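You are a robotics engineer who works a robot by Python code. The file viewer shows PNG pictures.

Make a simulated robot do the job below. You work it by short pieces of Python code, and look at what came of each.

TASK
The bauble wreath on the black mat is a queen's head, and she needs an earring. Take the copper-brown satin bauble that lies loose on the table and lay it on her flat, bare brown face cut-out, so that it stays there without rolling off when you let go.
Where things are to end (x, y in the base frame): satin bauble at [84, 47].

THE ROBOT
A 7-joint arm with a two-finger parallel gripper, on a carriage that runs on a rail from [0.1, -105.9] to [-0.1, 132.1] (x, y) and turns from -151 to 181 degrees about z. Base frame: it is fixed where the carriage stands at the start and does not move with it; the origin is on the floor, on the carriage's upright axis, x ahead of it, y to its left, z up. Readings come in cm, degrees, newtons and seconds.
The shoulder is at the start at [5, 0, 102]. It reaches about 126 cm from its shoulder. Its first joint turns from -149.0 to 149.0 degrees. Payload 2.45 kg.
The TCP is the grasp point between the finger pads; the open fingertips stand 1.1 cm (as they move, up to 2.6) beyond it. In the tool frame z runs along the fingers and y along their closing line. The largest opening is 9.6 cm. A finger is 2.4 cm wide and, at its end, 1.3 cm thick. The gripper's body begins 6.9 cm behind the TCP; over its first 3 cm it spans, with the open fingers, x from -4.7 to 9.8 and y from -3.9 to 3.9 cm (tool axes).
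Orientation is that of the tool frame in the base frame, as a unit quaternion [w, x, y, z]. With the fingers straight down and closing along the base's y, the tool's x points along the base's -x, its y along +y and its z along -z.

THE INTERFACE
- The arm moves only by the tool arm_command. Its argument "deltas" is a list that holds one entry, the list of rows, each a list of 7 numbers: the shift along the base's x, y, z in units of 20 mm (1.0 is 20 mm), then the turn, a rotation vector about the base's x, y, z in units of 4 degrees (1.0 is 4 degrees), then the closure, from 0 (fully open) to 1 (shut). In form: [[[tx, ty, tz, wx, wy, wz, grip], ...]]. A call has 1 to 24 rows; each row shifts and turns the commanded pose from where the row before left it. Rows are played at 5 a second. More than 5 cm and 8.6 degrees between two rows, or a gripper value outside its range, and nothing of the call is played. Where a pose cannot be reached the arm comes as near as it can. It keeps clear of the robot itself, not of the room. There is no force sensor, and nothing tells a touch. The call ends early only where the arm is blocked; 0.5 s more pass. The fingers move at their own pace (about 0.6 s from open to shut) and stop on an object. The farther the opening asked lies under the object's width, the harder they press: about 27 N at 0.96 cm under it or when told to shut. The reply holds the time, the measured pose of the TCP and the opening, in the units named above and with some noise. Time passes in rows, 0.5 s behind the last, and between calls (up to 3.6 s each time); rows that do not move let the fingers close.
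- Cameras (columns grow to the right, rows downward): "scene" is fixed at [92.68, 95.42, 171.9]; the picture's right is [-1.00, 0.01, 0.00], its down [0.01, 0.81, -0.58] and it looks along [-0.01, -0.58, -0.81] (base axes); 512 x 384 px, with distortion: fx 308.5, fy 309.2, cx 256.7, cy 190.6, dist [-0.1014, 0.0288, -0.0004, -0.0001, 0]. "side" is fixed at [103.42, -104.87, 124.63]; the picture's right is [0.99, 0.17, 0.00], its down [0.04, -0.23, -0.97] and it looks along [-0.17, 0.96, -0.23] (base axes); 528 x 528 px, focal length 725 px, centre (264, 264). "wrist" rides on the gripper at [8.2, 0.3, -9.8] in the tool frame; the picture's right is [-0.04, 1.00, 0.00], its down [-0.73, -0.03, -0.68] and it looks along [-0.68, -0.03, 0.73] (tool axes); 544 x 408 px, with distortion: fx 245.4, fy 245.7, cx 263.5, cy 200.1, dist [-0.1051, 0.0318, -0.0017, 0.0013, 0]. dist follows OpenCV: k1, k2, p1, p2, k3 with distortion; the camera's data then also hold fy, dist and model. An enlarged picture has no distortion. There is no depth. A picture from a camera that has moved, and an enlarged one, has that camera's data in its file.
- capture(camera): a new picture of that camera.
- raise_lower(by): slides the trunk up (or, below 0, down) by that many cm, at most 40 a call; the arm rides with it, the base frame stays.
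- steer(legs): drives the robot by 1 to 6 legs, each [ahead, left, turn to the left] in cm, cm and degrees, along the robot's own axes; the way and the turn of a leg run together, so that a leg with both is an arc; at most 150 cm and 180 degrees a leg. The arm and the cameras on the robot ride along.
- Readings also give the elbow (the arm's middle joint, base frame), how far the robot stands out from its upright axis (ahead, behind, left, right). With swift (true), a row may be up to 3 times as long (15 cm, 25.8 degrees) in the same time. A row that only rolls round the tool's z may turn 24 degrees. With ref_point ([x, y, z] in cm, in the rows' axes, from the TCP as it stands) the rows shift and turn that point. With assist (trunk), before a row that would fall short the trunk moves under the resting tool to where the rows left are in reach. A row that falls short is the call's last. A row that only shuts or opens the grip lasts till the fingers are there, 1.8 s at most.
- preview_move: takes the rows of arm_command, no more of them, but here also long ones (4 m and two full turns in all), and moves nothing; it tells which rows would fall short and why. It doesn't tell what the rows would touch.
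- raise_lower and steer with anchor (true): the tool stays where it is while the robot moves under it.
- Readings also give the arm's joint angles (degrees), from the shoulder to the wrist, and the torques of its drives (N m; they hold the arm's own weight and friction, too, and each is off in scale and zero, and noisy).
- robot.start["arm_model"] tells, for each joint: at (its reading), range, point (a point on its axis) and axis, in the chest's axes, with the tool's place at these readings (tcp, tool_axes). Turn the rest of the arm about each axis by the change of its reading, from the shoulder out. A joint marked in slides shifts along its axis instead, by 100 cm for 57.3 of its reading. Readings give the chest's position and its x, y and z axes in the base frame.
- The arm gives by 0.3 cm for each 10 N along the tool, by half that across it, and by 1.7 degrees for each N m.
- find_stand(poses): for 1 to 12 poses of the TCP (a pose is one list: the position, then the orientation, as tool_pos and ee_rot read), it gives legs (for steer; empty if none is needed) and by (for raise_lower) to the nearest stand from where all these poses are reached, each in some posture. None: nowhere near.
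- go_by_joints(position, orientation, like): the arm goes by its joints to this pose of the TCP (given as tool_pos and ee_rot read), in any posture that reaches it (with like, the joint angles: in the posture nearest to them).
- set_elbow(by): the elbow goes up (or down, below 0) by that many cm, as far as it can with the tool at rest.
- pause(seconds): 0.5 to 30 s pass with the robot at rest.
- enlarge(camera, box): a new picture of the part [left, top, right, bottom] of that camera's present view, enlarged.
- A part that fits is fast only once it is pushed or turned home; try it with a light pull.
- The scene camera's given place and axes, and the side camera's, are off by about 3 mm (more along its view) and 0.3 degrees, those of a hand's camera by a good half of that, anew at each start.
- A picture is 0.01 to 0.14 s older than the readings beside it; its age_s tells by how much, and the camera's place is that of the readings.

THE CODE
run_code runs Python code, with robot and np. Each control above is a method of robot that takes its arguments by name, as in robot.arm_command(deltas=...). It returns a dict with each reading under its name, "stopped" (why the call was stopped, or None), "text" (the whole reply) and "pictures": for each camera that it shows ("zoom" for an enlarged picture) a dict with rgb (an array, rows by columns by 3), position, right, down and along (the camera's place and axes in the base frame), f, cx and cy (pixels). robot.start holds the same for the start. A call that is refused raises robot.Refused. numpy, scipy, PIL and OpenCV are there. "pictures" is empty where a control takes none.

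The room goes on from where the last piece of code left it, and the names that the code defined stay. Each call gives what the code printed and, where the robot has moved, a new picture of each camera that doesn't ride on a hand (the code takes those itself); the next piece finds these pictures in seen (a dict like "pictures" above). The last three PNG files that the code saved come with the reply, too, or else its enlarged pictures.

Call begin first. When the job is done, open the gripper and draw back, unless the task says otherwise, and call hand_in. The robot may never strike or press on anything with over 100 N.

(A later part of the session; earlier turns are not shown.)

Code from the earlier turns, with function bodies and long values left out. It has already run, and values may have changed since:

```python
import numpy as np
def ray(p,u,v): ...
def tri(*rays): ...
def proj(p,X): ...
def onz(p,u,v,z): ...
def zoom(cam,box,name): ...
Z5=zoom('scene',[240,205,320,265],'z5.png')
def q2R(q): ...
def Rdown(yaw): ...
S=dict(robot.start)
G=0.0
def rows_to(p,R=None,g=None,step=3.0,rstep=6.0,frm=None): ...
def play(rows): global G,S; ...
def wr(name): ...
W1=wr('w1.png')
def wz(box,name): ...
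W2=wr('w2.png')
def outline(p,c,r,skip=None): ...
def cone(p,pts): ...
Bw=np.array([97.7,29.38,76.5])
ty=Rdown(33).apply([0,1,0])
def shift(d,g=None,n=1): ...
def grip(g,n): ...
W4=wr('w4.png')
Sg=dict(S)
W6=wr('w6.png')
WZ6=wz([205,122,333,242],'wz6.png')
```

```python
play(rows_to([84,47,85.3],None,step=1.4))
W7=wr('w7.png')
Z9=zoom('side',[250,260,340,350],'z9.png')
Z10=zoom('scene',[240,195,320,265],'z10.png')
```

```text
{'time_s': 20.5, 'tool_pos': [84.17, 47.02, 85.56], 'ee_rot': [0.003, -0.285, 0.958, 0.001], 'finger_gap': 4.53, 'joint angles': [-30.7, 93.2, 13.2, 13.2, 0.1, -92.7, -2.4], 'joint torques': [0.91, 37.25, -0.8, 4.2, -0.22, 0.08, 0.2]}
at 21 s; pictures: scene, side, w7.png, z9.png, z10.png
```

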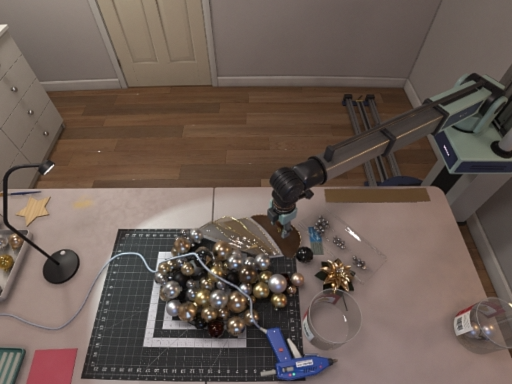

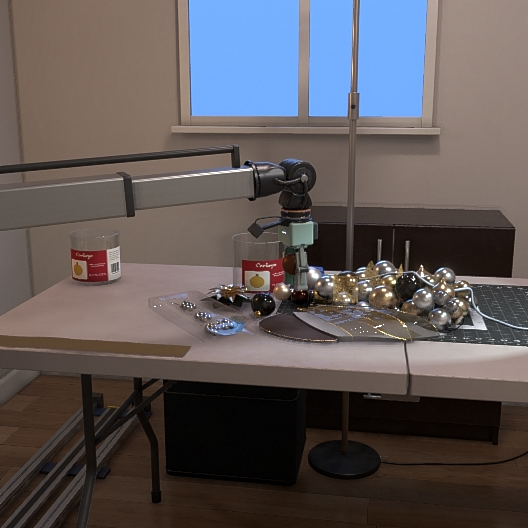

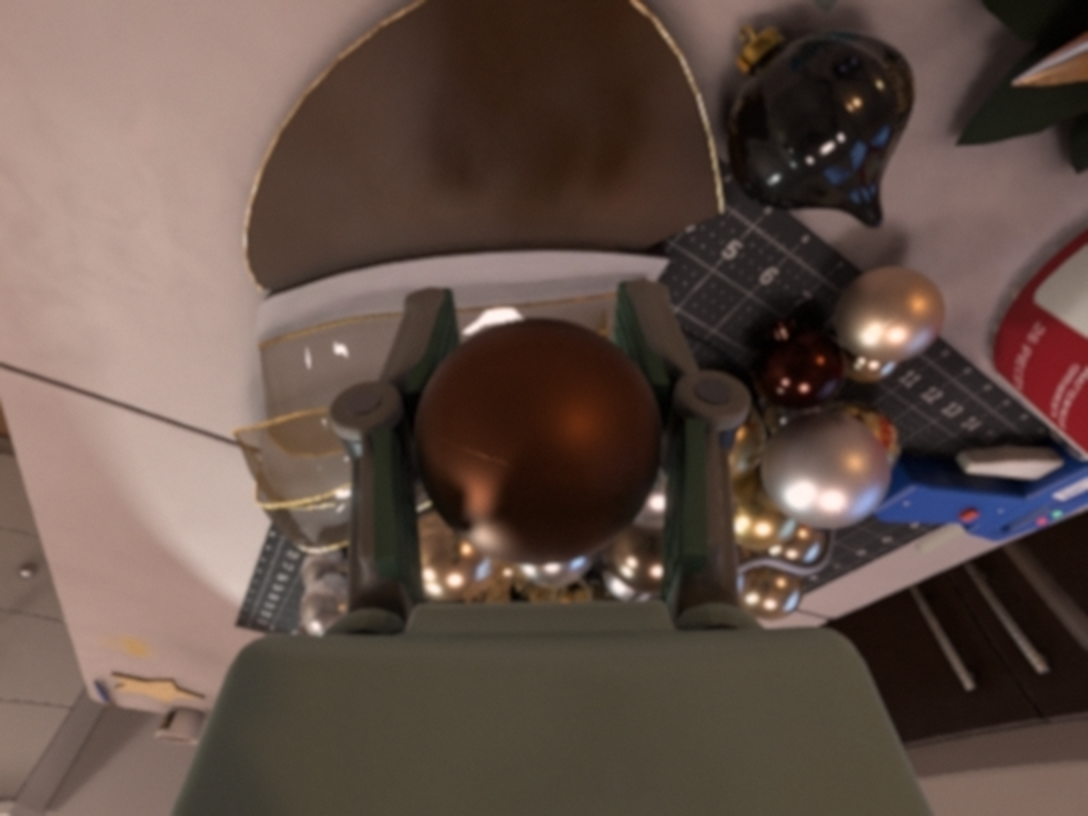

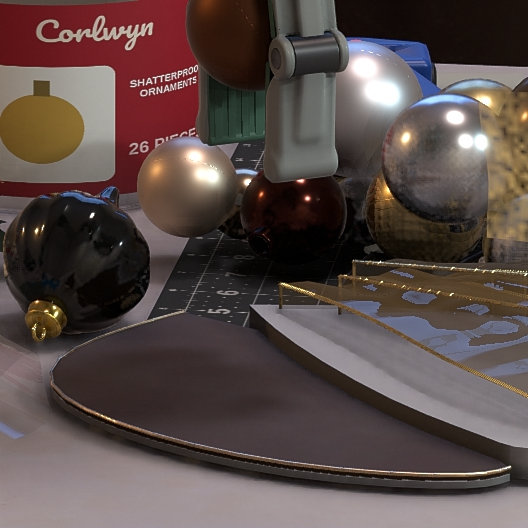

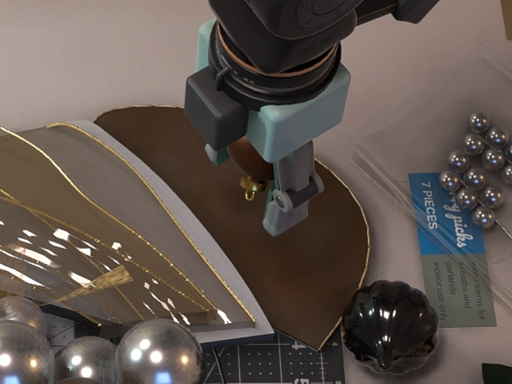

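```python
Z11=zoom('side',[270,235,325,290],'z11.png')
Z12=zoom('scene',[262,205,306,240],'z12.png')
WZ7=wz([170,125,370,315],'wz7.png')
print(WZ7['rgb'].shape)
```

```text
(410, 544, 3)
at 21 s; pictures: z11.png, z12.png, wz7.png
```

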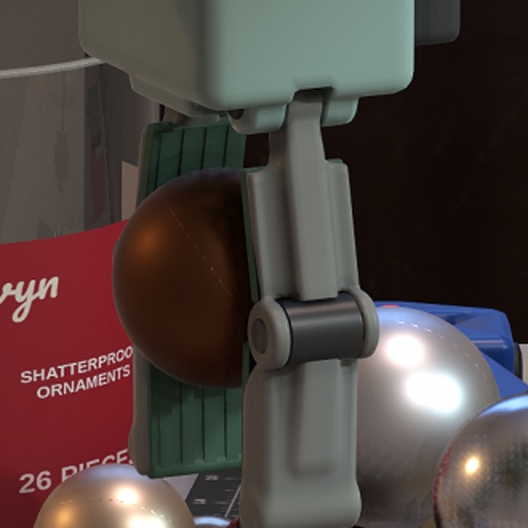

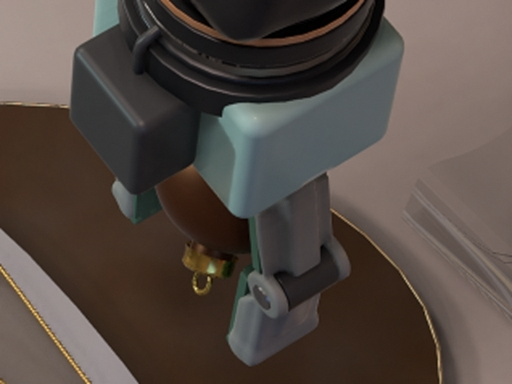

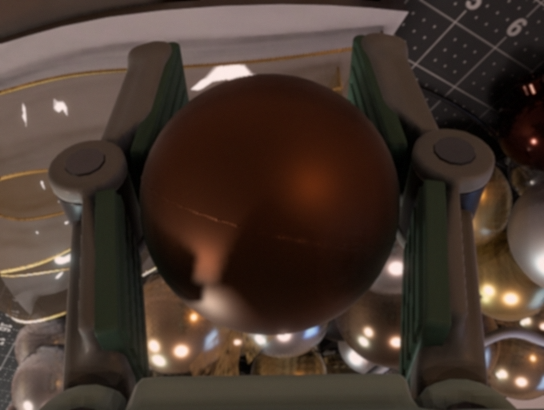

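```python
def totool(X,s=None):
    s=s or S;return q2R(s['ee_rot']).inv().apply(np.array(X)-s['tool_pos'])
# outline by hand-picked points
pts=np.array([(270,74),(141,205),(399,203),(270,334),(180,112),(360,110),(178,294),(362,294)],float)
o,n,a,e=cone(WZ7,pts);Bh=o+n*2.5/np.sin(a);print(Bh,totool(Bh),e)
pts=np.array([(272,29),(113,190),(428,188),(160,76),(384,76),(160,300),(383,298)],float)
o,n,a,e=cone(WZ6,pts);print('before',q2R(Sg['ee_rot']).inv().apply(o+n*2.5/np.sin(a)-np.array([97.81,29.16,85.23])),e)
Bs,e=tri(ray(Z11,222,278),ray(WZ7,270,204));print('side+wrist',Bs,e,totool(Bs))
for uv in [(208,262),(202,285)]:
    o,d=ray(Z12,*uv);print('scene cap ray',[ (z,(o+d*(z-o[2])/d[2]).round(2)) for z in (85,86,87,88)])
print('ball in Z12',proj(Z12,Bh+np.array([.38,.37,.23])))
# face corners
print('c1 fixed',tri(ray(Z5,68,80),ray(Z9,511,467)))
print('c2 fixed',tri(ray(Z5,331,343),ray(Z9,186,311)))
print('c1 wrist',tri(ray(W7,262/2,290/2),ray(W1,692/2,173/2),ray(W2,744/2,237/2),ray(W4,827/2,348/2),ray(W6,747/2,238/2)))
print('c2 wrist+side',tri(ray(W7,722/2,212/2),ray(Z9,186,311)))
```

```text
[83.4074711  46.80152998 88.36153264] [ 0.74021637  0.23444246 -2.80622185] 0.26958856255290214
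before [-0.01838978  0.10771249  0.74571836] 0.17425664109811256
side+wrist [83.58677254 46.89844285 88.524682  ] [np.float64(0.19985831174425547), np.float64(0.1998583117442817)] [ 0.53607036  0.21762098 -2.96808684]
scene cap ray [(85, array([84.72, 48.42, 85.  ])), (86, array([84.81, 48.96, 86.  ])), (87, array([84.9, 49.5, 87. ])), (88, array([85.  , 50.04, 88.  ]))]
scene cap ray [(85, array([84.94, 49.17, 85.  ])), (86, array([85.03, 49.7 , 86.  ])), (87, array([85.12, 50.23, 87.  ])), (88, array([85.21, 50.77, 88.  ]))]
ball in Z12 [245.92671683 162.30084107]
c1 fixed (array([94.1510338 , 38.22174027, 75.02677564]), [np.float64(0.015642961247756194), np.float64(0.01564296124776629)])
c2 fixed (array([80.25447872, 54.45263839, 75.11349751]), [np.float64(0.0731814246222531), np.float64(0.0731814246222618)])
c1 wrist (array([93.71081929, 37.79991506, 75.00187668]), [np.float64(0.08085069938719955), np.float64(0.06418189927599786), np.float64(0.09785202316027632), np.float64(0.12622419557357942), np.float64(0.0346662042850922)])
c2 wrist+side (array([79.9518727 , 53.99334931, 75.1722032 ]), [np.float64(0.30361520415975884), np.float64(0.30361520415975946)])
at 21 s; pictures: none, as the robot has not moved
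```

```python
def smooth(d,n=24,g=None):
    s=(1-np.cos(np.linspace(0,np.pi,n+1)))/2
    return [list(map(float,list(np.array(d)*k/2)+[0,0,0,G if g is None else g])) for k in np.diff(s)]
play(smooth(np.array([83.75,46.55,78.3])-S['tool_pos']))
W8=wr('w8.png')
Z13=zoom('side',[255,270,335,350],'z13.png')
Z14=zoom('scene',[250,210,314,262],'z14.png')
```

```text
{'time_s': 25.8, 'tool_pos': [83.74, 46.41, 78.23], 'ee_rot': [0.003, -0.285, 0.958, 0.001], 'finger_gap': 4.53, 'joint angles': [-30.5, 88.6, 13.0, 13.0, 0.1, -88.2, -2.6], 'joint torques': [1.48, 35.66, -3.42, 0.47, -0.34, 0.34, 0.2]}
at 26 s; pictures: scene, side, w8.png, z13.png, z14.png
```

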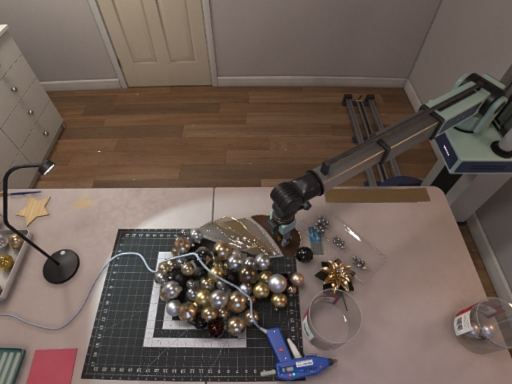

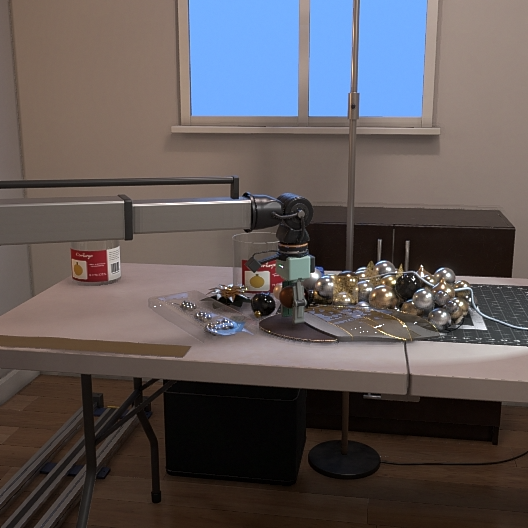

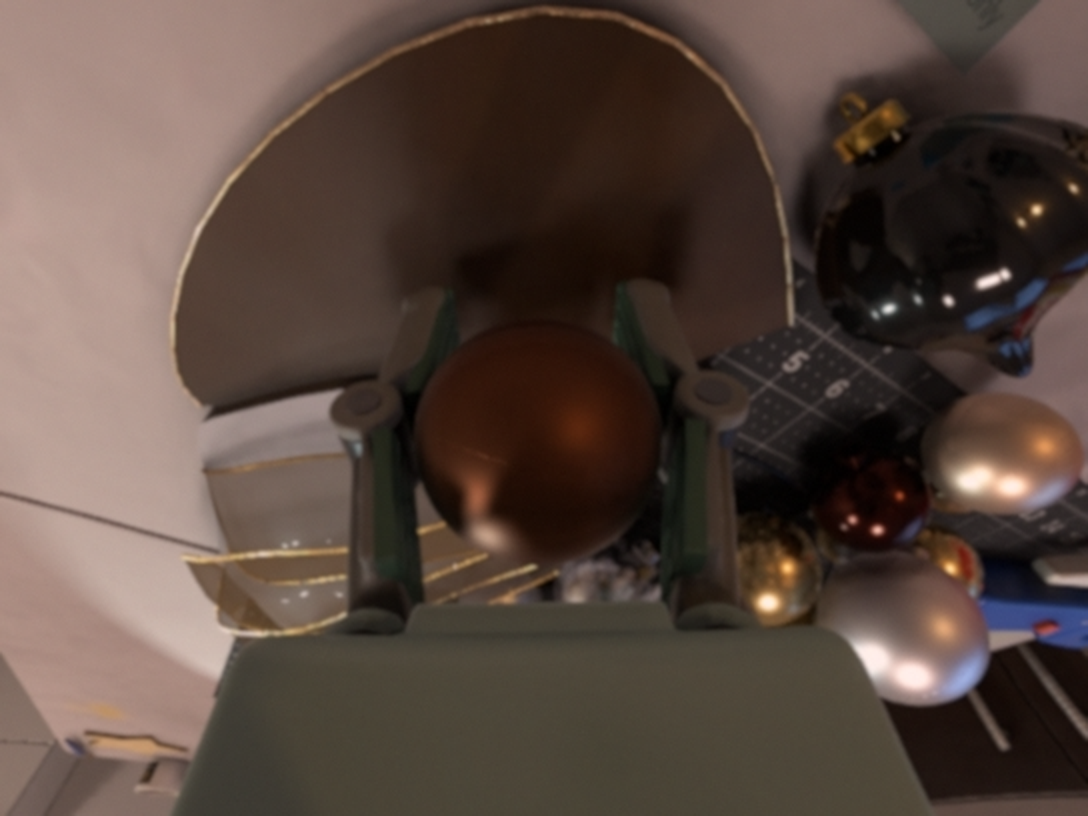

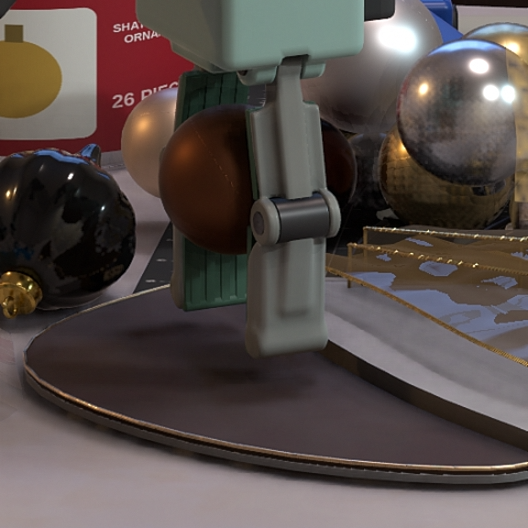

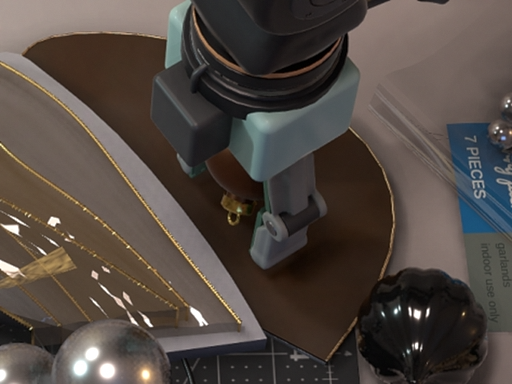

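```python
play(smooth([0,0,-0.8],n=8))
W9=wr('w9.png')
Z13=zoom('side',[255,270,335,350],'z13.png')
Z14=zoom('scene',[250,210,314,262],'z14.png')
```

```text
{'time_s': 27.5, 'tool_pos': [83.64, 46.49, 77.37], 'ee_rot': [0.003, -0.285, 0.958, 0.001], 'finger_gap': 4.53, 'joint angles': [-30.5, 88.1, 13.0, 13.0, 0.1, -87.7, -2.6], 'joint torques': [0.73, 35.84, -3.23, 0.62, -0.39, 0.35, 0.18]}
at 27 s; pictures: scene, side, w9.png, z13.png, z14.png
```

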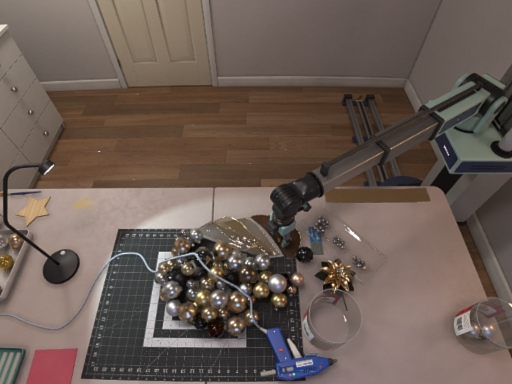

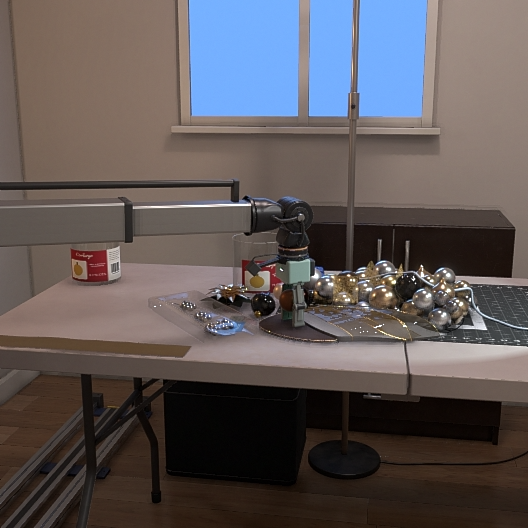

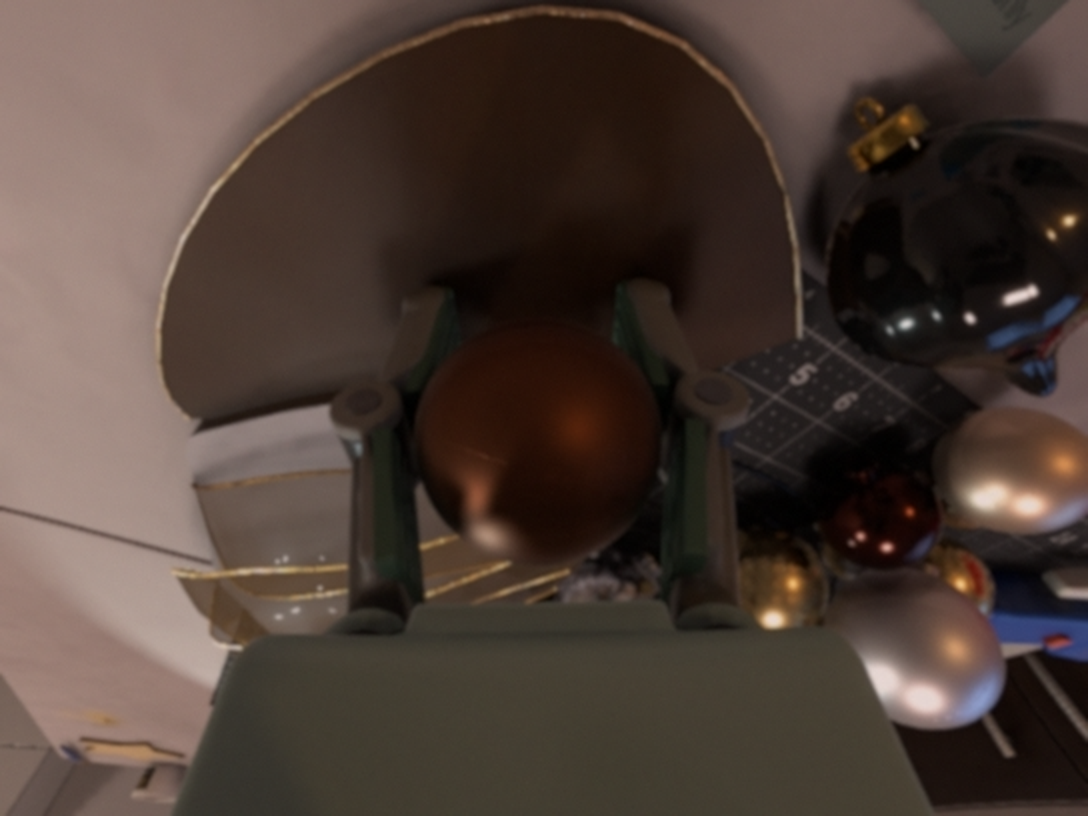

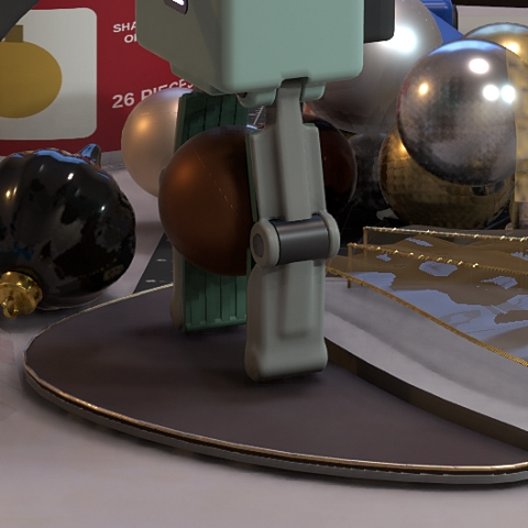

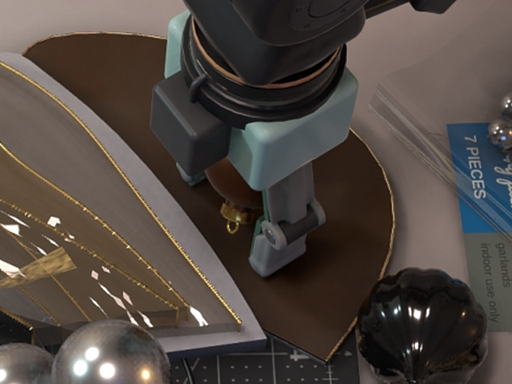

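```python
play(shift([0,0,0],g=0.495,n=4))
W9=wr('w9.png')
Z13=zoom('side',[255,270,335,350],'z13.png')
Z14=zoom('scene',[250,210,314,262],'z14.png')
```

```text
{'time_s': 28.4, 'tool_pos': [83.64, 46.49, 77.36], 'ee_rot': [0.003, -0.285, 0.958, 0.001], 'finger_gap': 4.86, 'joint angles': [-30.5, 88.1, 13.0, 13.0, 0.1, -87.7, -2.6], 'joint torques': [0.84, 36.16, -2.85, 0.37, -0.34, 0.16, 0.18]}
at 28 s; pictures: scene, side, w9.png, z13.png, z14.png
```

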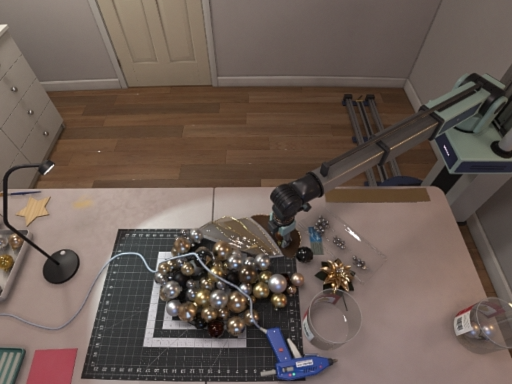

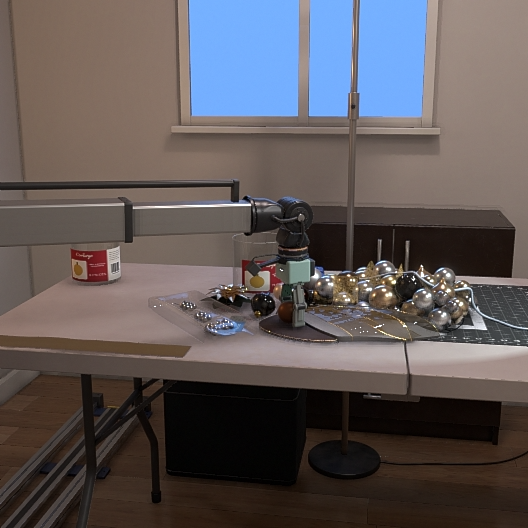

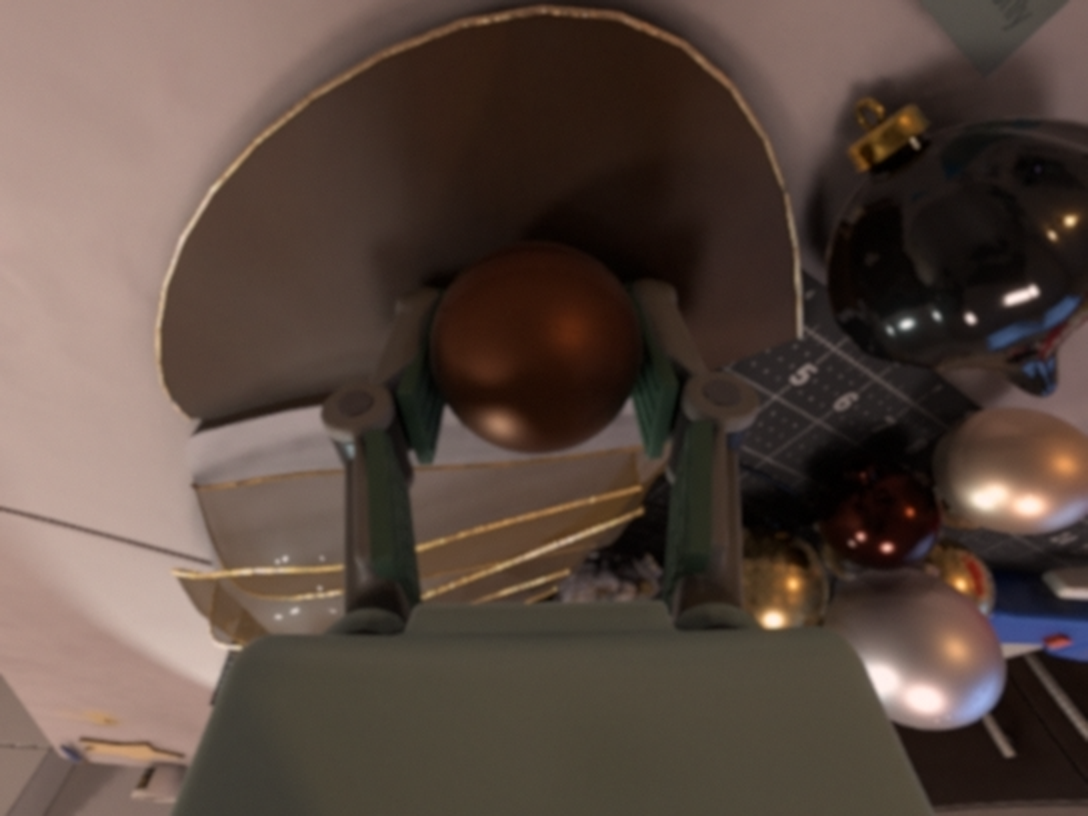

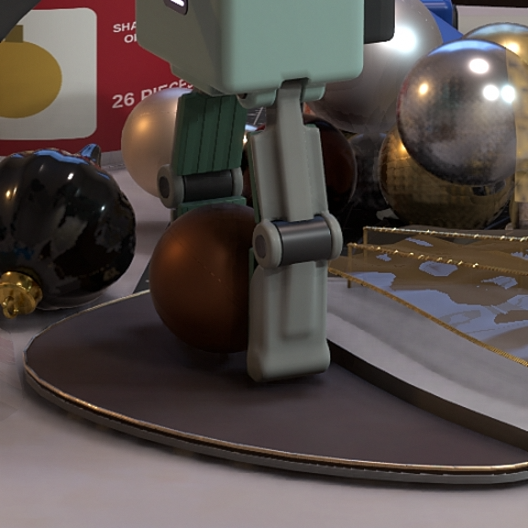

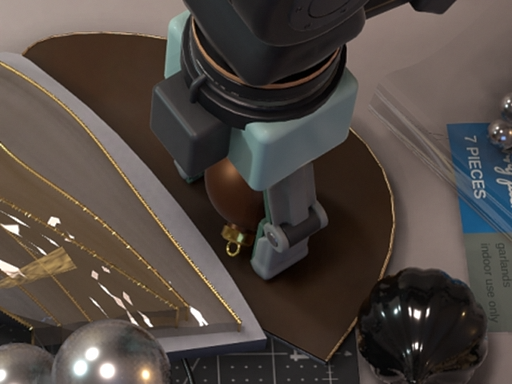

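```python
WZ8=wz([195,105,345,240],'wz8.png')
print(WZ8['rgb'].shape)
pts=np.array([(538,241),(431,346),(644,346),(538,451),(462,272),(613,272),(463,420),(613,420)],float)/2-0.25
o,n,a,e=cone(W9,pts);Bh=o+n*2.5/np.sin(a);print(Bh,totool(Bh),e)
print(tri(ray(Z13,225,278),(o,n)))
play(grip(0.395,2)+shift([0,0,0],g=0.395,n=3))
W10=wr('w10.png')
S=robot.pause(seconds=2)
Z13=zoom('side',[255,270,335,350],'z13.png')
Z14=zoom('scene',[250,210,314,262],'z14.png')
W11=wr('w11.png')
```

```text
(410, 544, 3)
[82.61030433 46.10977915 77.68136126] [ 1.0680322   0.24452015 -0.32807199] 0.22684953229360513
(array([82.81885831, 46.19365608, 77.80399535]), [np.float64(0.25360692633709714), np.float64(0.253606926337073)])
{'time_s': 30.0, 'tool_pos': [83.65, 46.48, 77.36], 'ee_rot': [-0.001, -0.286, 0.958, 0.003], 'finger_gap': 5.77, 'joint angles': [-30.5, 88.1, 13.0, 13.0, 0.4, -88.1, -2.6], 'joint torques': [1.39, 36.53, -3.23, 0.48, -0.32, 0.23, 0.17]}
at 32 s; pictures: scene, side, z13.png, z14.png, w11.png
```

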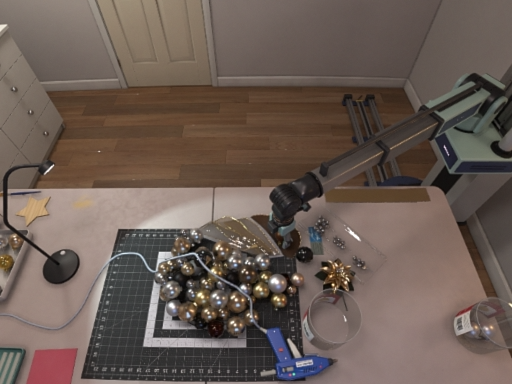

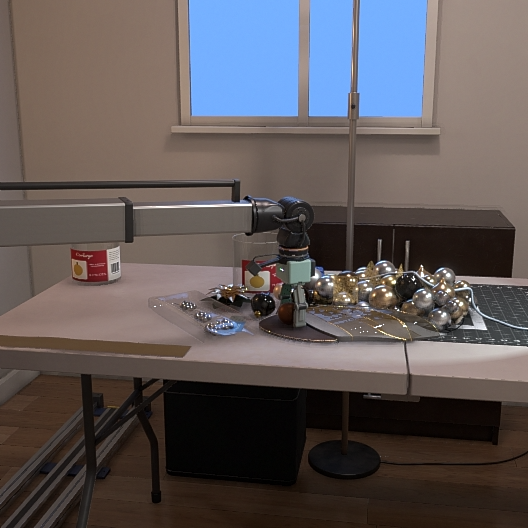

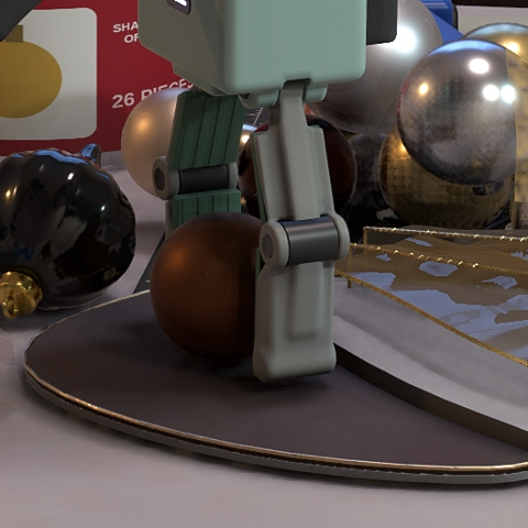

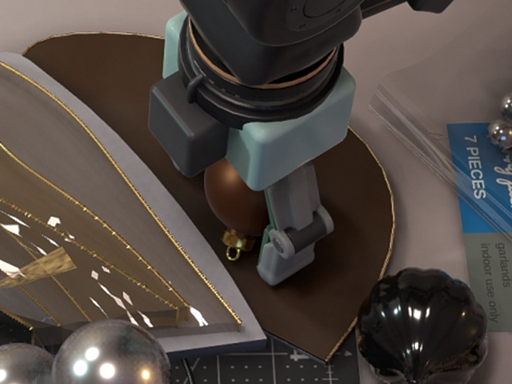

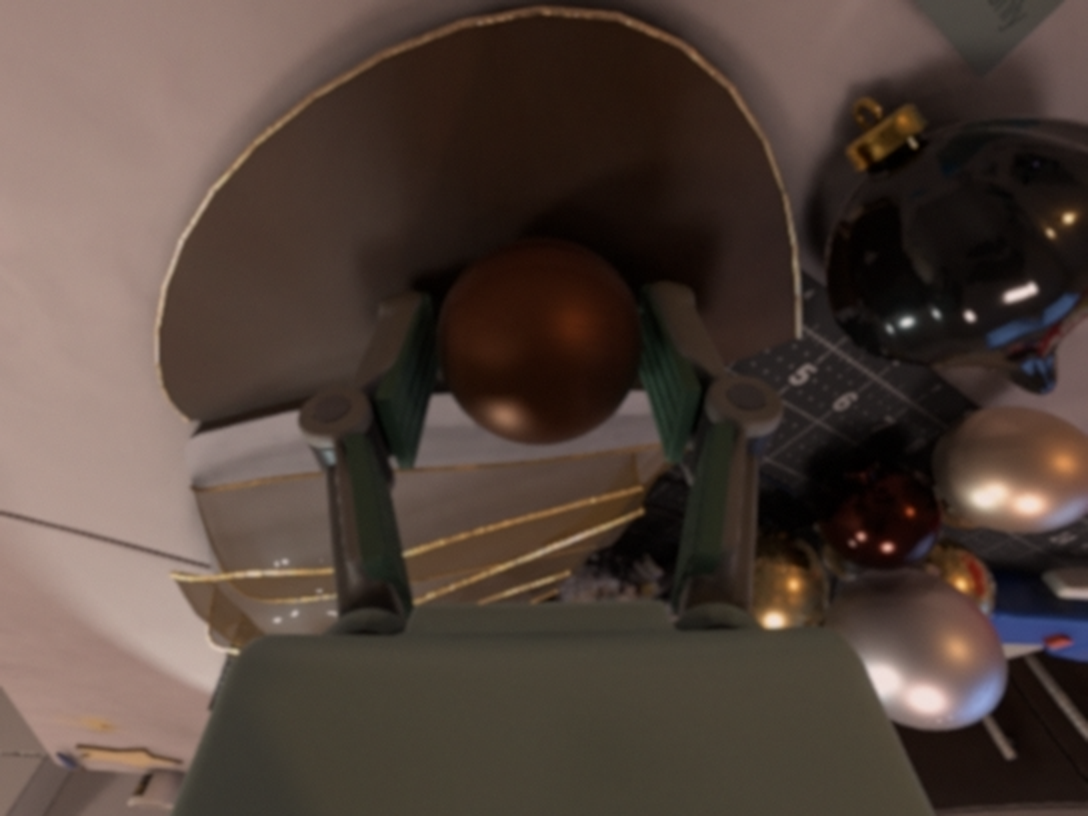

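```python
play(grip(0.2,3))
play(smooth([0,0,9],n=14))
W12=wr('w12.png')
u,v=proj(W12,[83,46.5,77.4])
WZ9=wz([int(u-72),int(v-50),int(u+72),int(v+58)],'wz9.png')
Z15=zoom('side',[262,285,322,345],'z15.png')
Z16=zoom('scene',[258,220,306,256],'z16.png')
```

```text
{'time_s': 33.8, 'tool_pos': [83.65, 46.48, 77.37], 'ee_rot': [-0.001, -0.286, 0.958, 0.003], 'finger_gap': 7.65, 'joint angles': [-30.5, 88.1, 13.0, 13.0, 0.4, -88.1, -2.6], 'joint torques': [1.32, 36.57, -3.03, 0.5, -0.37, 0.25, 0.17]}
{'time_s': 36.9, 'tool_pos': [83.79, 46.46, 86.33], 'ee_rot': [-0.001, -0.286, 0.958, 0.003], 'finger_gap': 7.65, 'joint angles': [-30.4, 93.7, 13.1, 13.1, 0.4, -93.7, -2.6], 'joint torques': [1.14, 36.97, -0.16, 4.5, -0.27, 0.11, 0.15]}
at 37 s; pictures: scene, side, wz9.png, z15.png, z16.png
```

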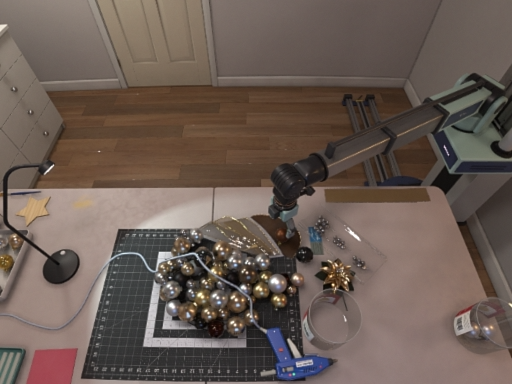

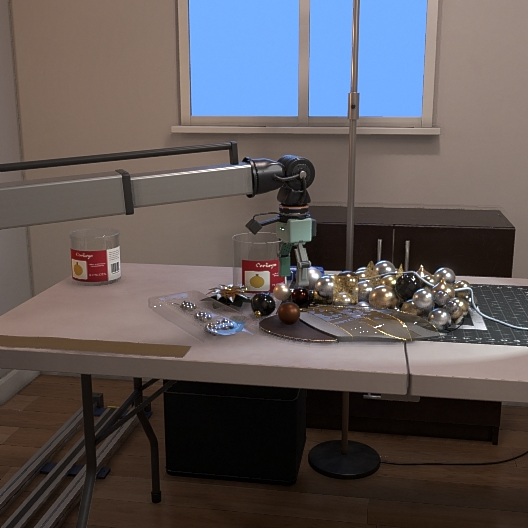

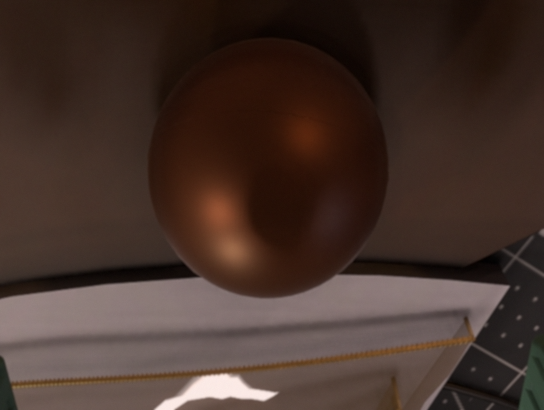

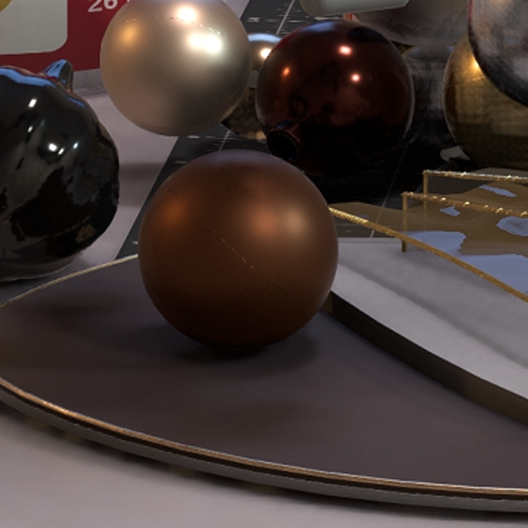

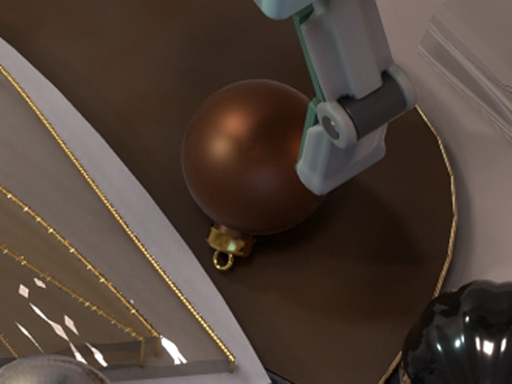

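```python
Bf,e=tri(ray(Z16,259,157),ray(Z15,239,250));print('fixed',Bf,e)
pts=np.array([(268,38),(149,168),(388,168),(268,297),(184,77),(353,77),(184,260),(353,259)],float)
o,n,a,e=cone(WZ9,pts);Bh=o+n*2.5/np.sin(a);print('wrist',Bh,e)
print('loop',onz(Z16,223,260,75.2),'cap',onz(Z16,231,240,75.6))
for uv in [(0,292),(100,283),(190,276),(350,274),(430,277),(505,285)]: print('edge wrist',onz(WZ9,*uv,75.65).round(2))
for uv in [(0,42),(100,140),(180,240),(230,312),(270,380)]: print('edge scene',onz(Z16,*uv,75.75).round(2))
```

```text
fixed [83.10435895 46.63351351 77.5318144 ] [np.float64(0.12735184514075532), np.float64(0.12735184514077125)]
wrist [82.63871242 46.18036668 77.22794888] 0.04561983548350481
loop [84.39677691 49.15532411 75.2       ] cap [84.13225921 48.64213241 75.6       ]
edge wrist [89.05 42.27 75.65]
edge wrist [87.55 44.32 75.65]
edge wrist [86.25 46.16 75.65]
edge wrist [84.18 49.54 75.65]
edge wrist [83.24 51.3  75.65]
edge wrist [82.45 53.05 75.65]
edge scene [91.51 41.3  75.75]
edge scene [88.27 45.04 75.75]
edge scene [85.8  48.69 75.75]
edge scene [84.32 51.23 75.75]
edge scene [83.19 53.57 75.75]
at 37 s; pictures: none, as the robot has not moved
```

```python
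play(rows_to([82.75,46.2,83],Rdown(15),step=1.0,rstep=3))
play(smooth(np.array([82.75,46.2,78.25])-S['tool_pos'],n=10))
W13=wr('w13.png')
Z15=zoom('side',[255,270,335,350],'z15.png')
Z16=zoom('scene',[258,220,306,256],'z16.png')
```

```text
{'time_s': 38.8, 'tool_pos': [82.58, 46.25, 83.04], 'ee_rot': [0.001, -0.13, 0.991, -0.001], 'finger_gap': 7.65, 'joint angles': [-30.8, 91.7, 12.7, 12.7, -0.2, -91.6, 15.8], 'joint torques': [1.22, 35.8, -1.76, 2.05, -0.28, 0.27, 0.22]}
{'time_s': 41.0, 'tool_pos': [82.73, 46.15, 78.25], 'ee_rot': [0.001, -0.129, 0.992, -0.001], 'finger_gap': 7.65, 'joint angles': [-30.7, 88.7, 12.8, 12.8, -0.1, -88.6, 15.7], 'joint torques': [1.15, 35.23, -3.23, 0.97, -0.35, 0.29, 0.13]}
at 41 s; pictures: scene, side, w13.png, z15.png, z16.png
```

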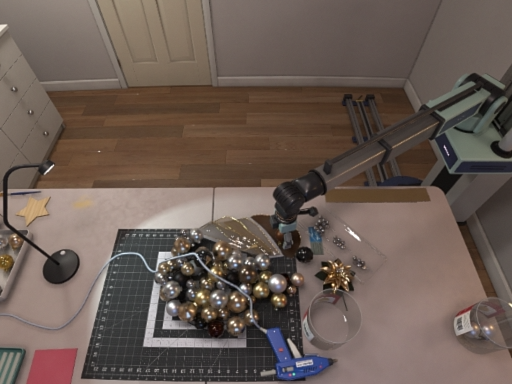

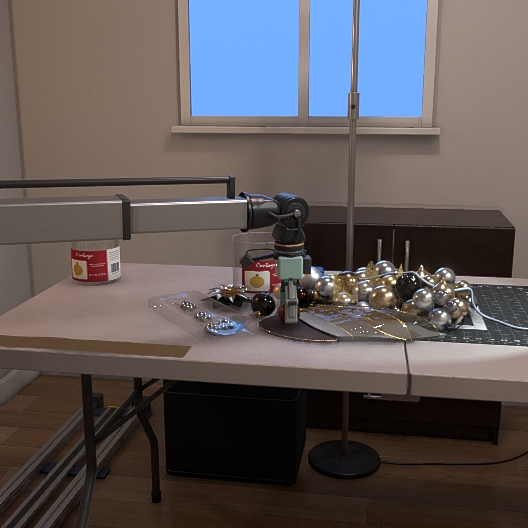

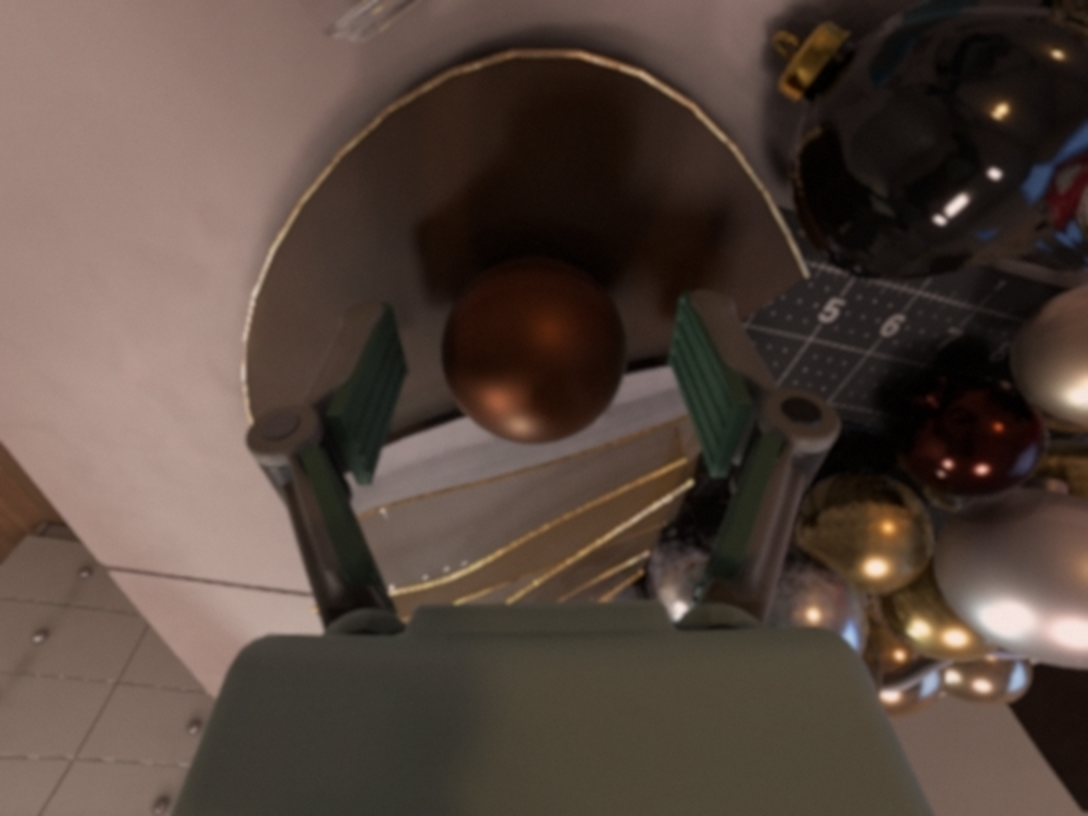

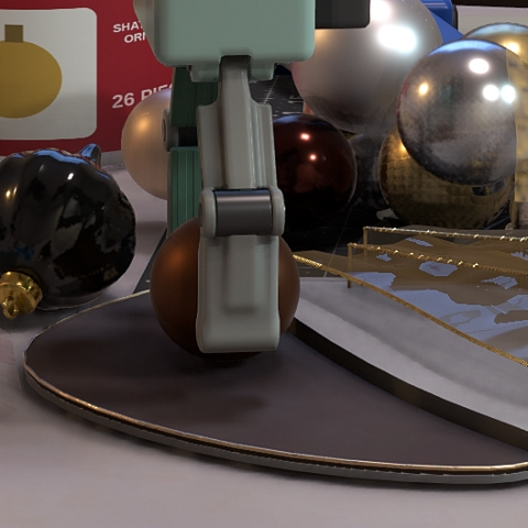

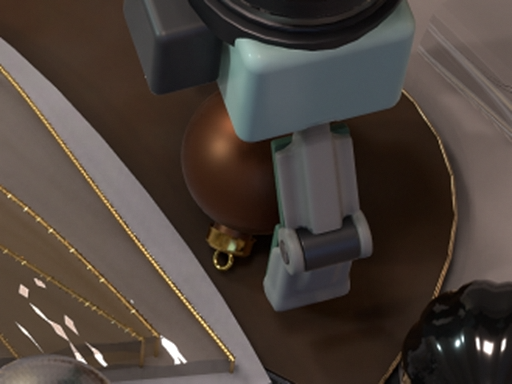

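```python
play(grip(0.503,7)+shift([0,0,0],g=0.503,n=1))
W14=wr('w14.png')
Z15=zoom('side',[255,270,335,350],'z15.png')
Z16=zoom('scene',[258,220,306,256],'z16.png')
```

```text
{'time_s': 42.7, 'tool_pos': [82.74, 46.16, 78.24], 'ee_rot': [0.001, -0.129, 0.992, -0.001], 'finger_gap': 4.96, 'joint angles': [-30.7, 88.6, 12.8, 12.8, -0.1, -88.6, 15.7], 'joint torques': [0.8, 35.19, -2.97, 0.69, -0.36, 0.18, 0.27]}
at 43 s; pictures: scene, side, w14.png, z15.png, z16.png
```

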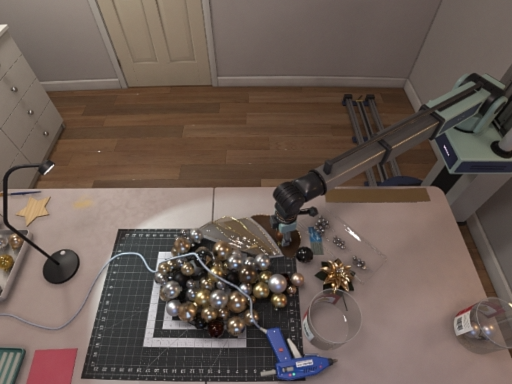

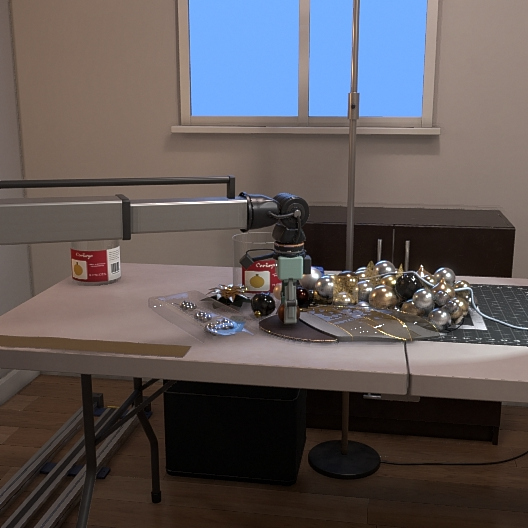

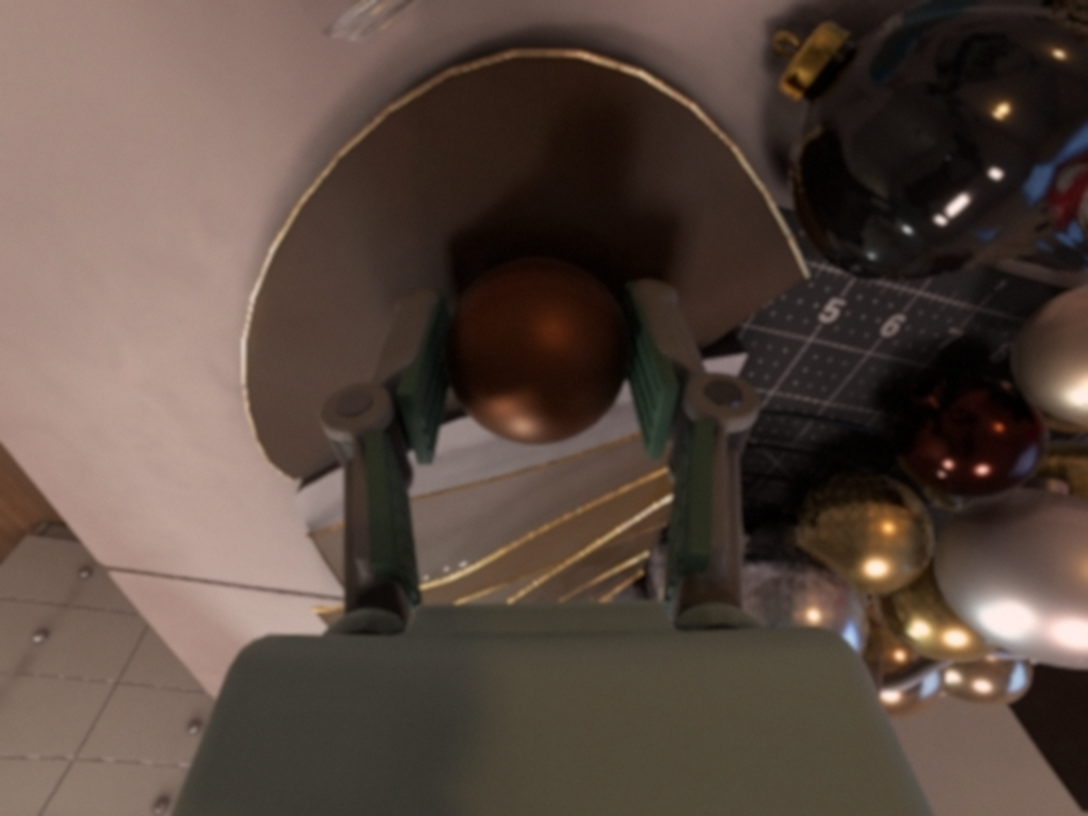

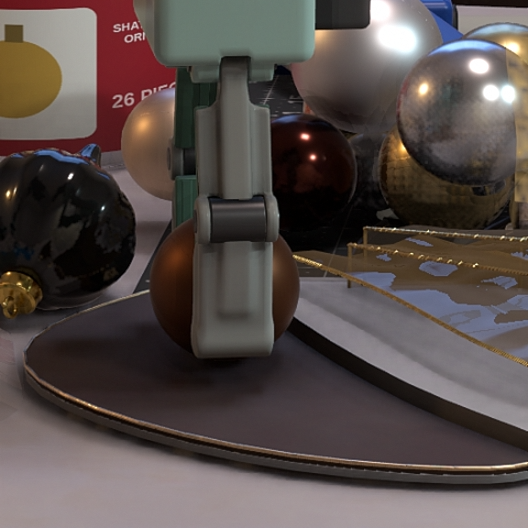

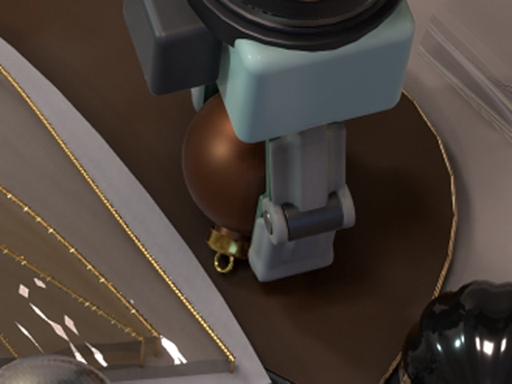

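```python
rows=shift([0,0,0.5],n=2)
rows+=[[0.8/8/2,0.6/8/2,0,0,0,38/8/4,G] for _ in range(8)]
play(rows)
W15=wr('w15.png')
Z15=zoom('side',[255,270,335,350],'z15.png')
Z16=zoom('scene',[258,220,306,256],'z16.png')
```

```text
{'time_s': 45.3, 'tool_pos': [83.7, 46.78, 78.69], 'ee_rot': [0.001, -0.448, 0.894, -0.001], 'finger_gap': 4.96, 'joint angles': [-30.8, 89.0, 13.0, 13.0, -0.1, -88.9, -22.3], 'joint torques': [0.48, 36.01, -3.37, 1.04, -0.32, 0.23, 0.17]}
at 45 s; pictures: scene, side, w15.png, z15.png, z16.png
```

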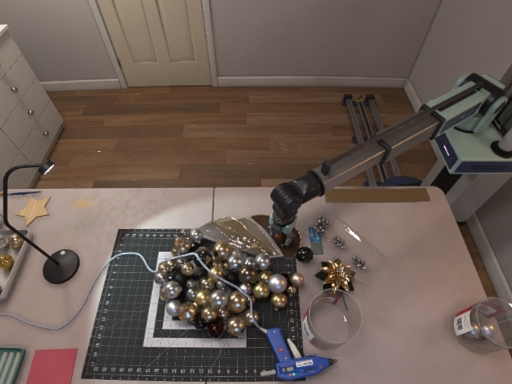

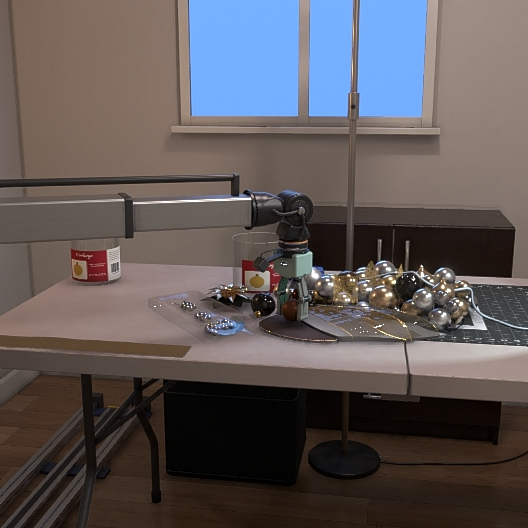

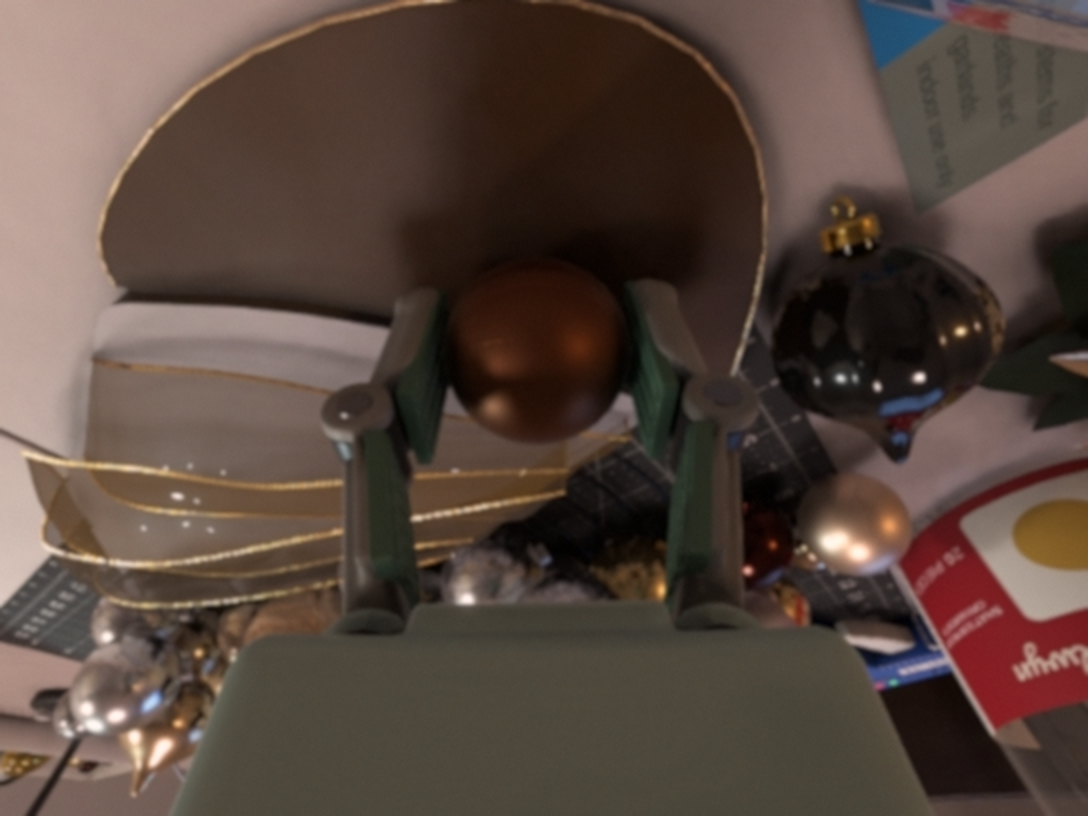

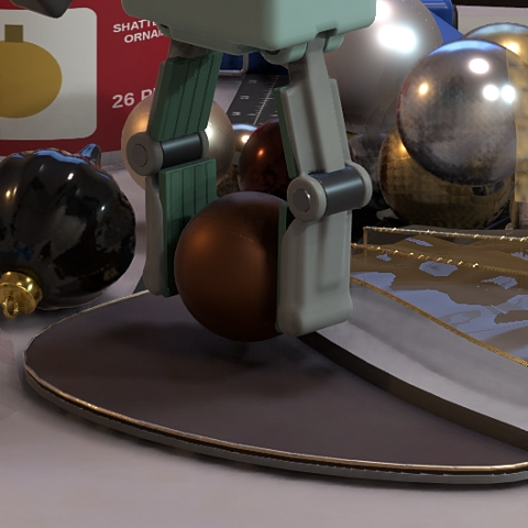

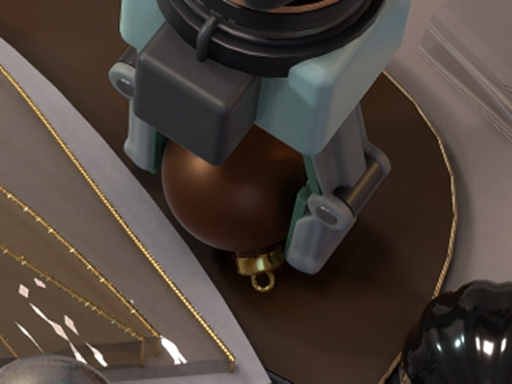

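```python
play(shift([-0.05,0,-0.45],n=4))
play(grip(0.38,3)+shift([0,0,0],g=0.38,n=4))
W16=wr('w16.png')
Z15=zoom('side',[255,270,335,350],'z15.png')
Z16=zoom('scene',[258,220,306,256],'z16.png')
```

```text
{'time_s': 46.6, 'tool_pos': [83.53, 46.96, 78.19], 'ee_rot': [0.002, -0.448, 0.894, -0.001], 'finger_gap': 4.96, 'joint angles': [-30.8, 88.7, 13.0, 13.0, -0.1, -88.6, -22.3], 'joint torques': [1.28, 35.43, -3.01, 0.98, -0.35, 0.24, 0.15]}
{'time_s': 48.1, 'tool_pos': [83.53, 46.96, 78.18], 'ee_rot': [0.002, -0.448, 0.894, -0.001], 'finger_gap': 5.99, 'joint angles': [-30.8, 88.7, 13.0, 13.0, -0.1, -88.6, -22.3], 'joint torques': [1.06, 36.48, -2.85, 0.81, -0.38, 0.16, 0.12]}
at 48 s; pictures: scene, side, w16.png, z15.png, z16.png
```

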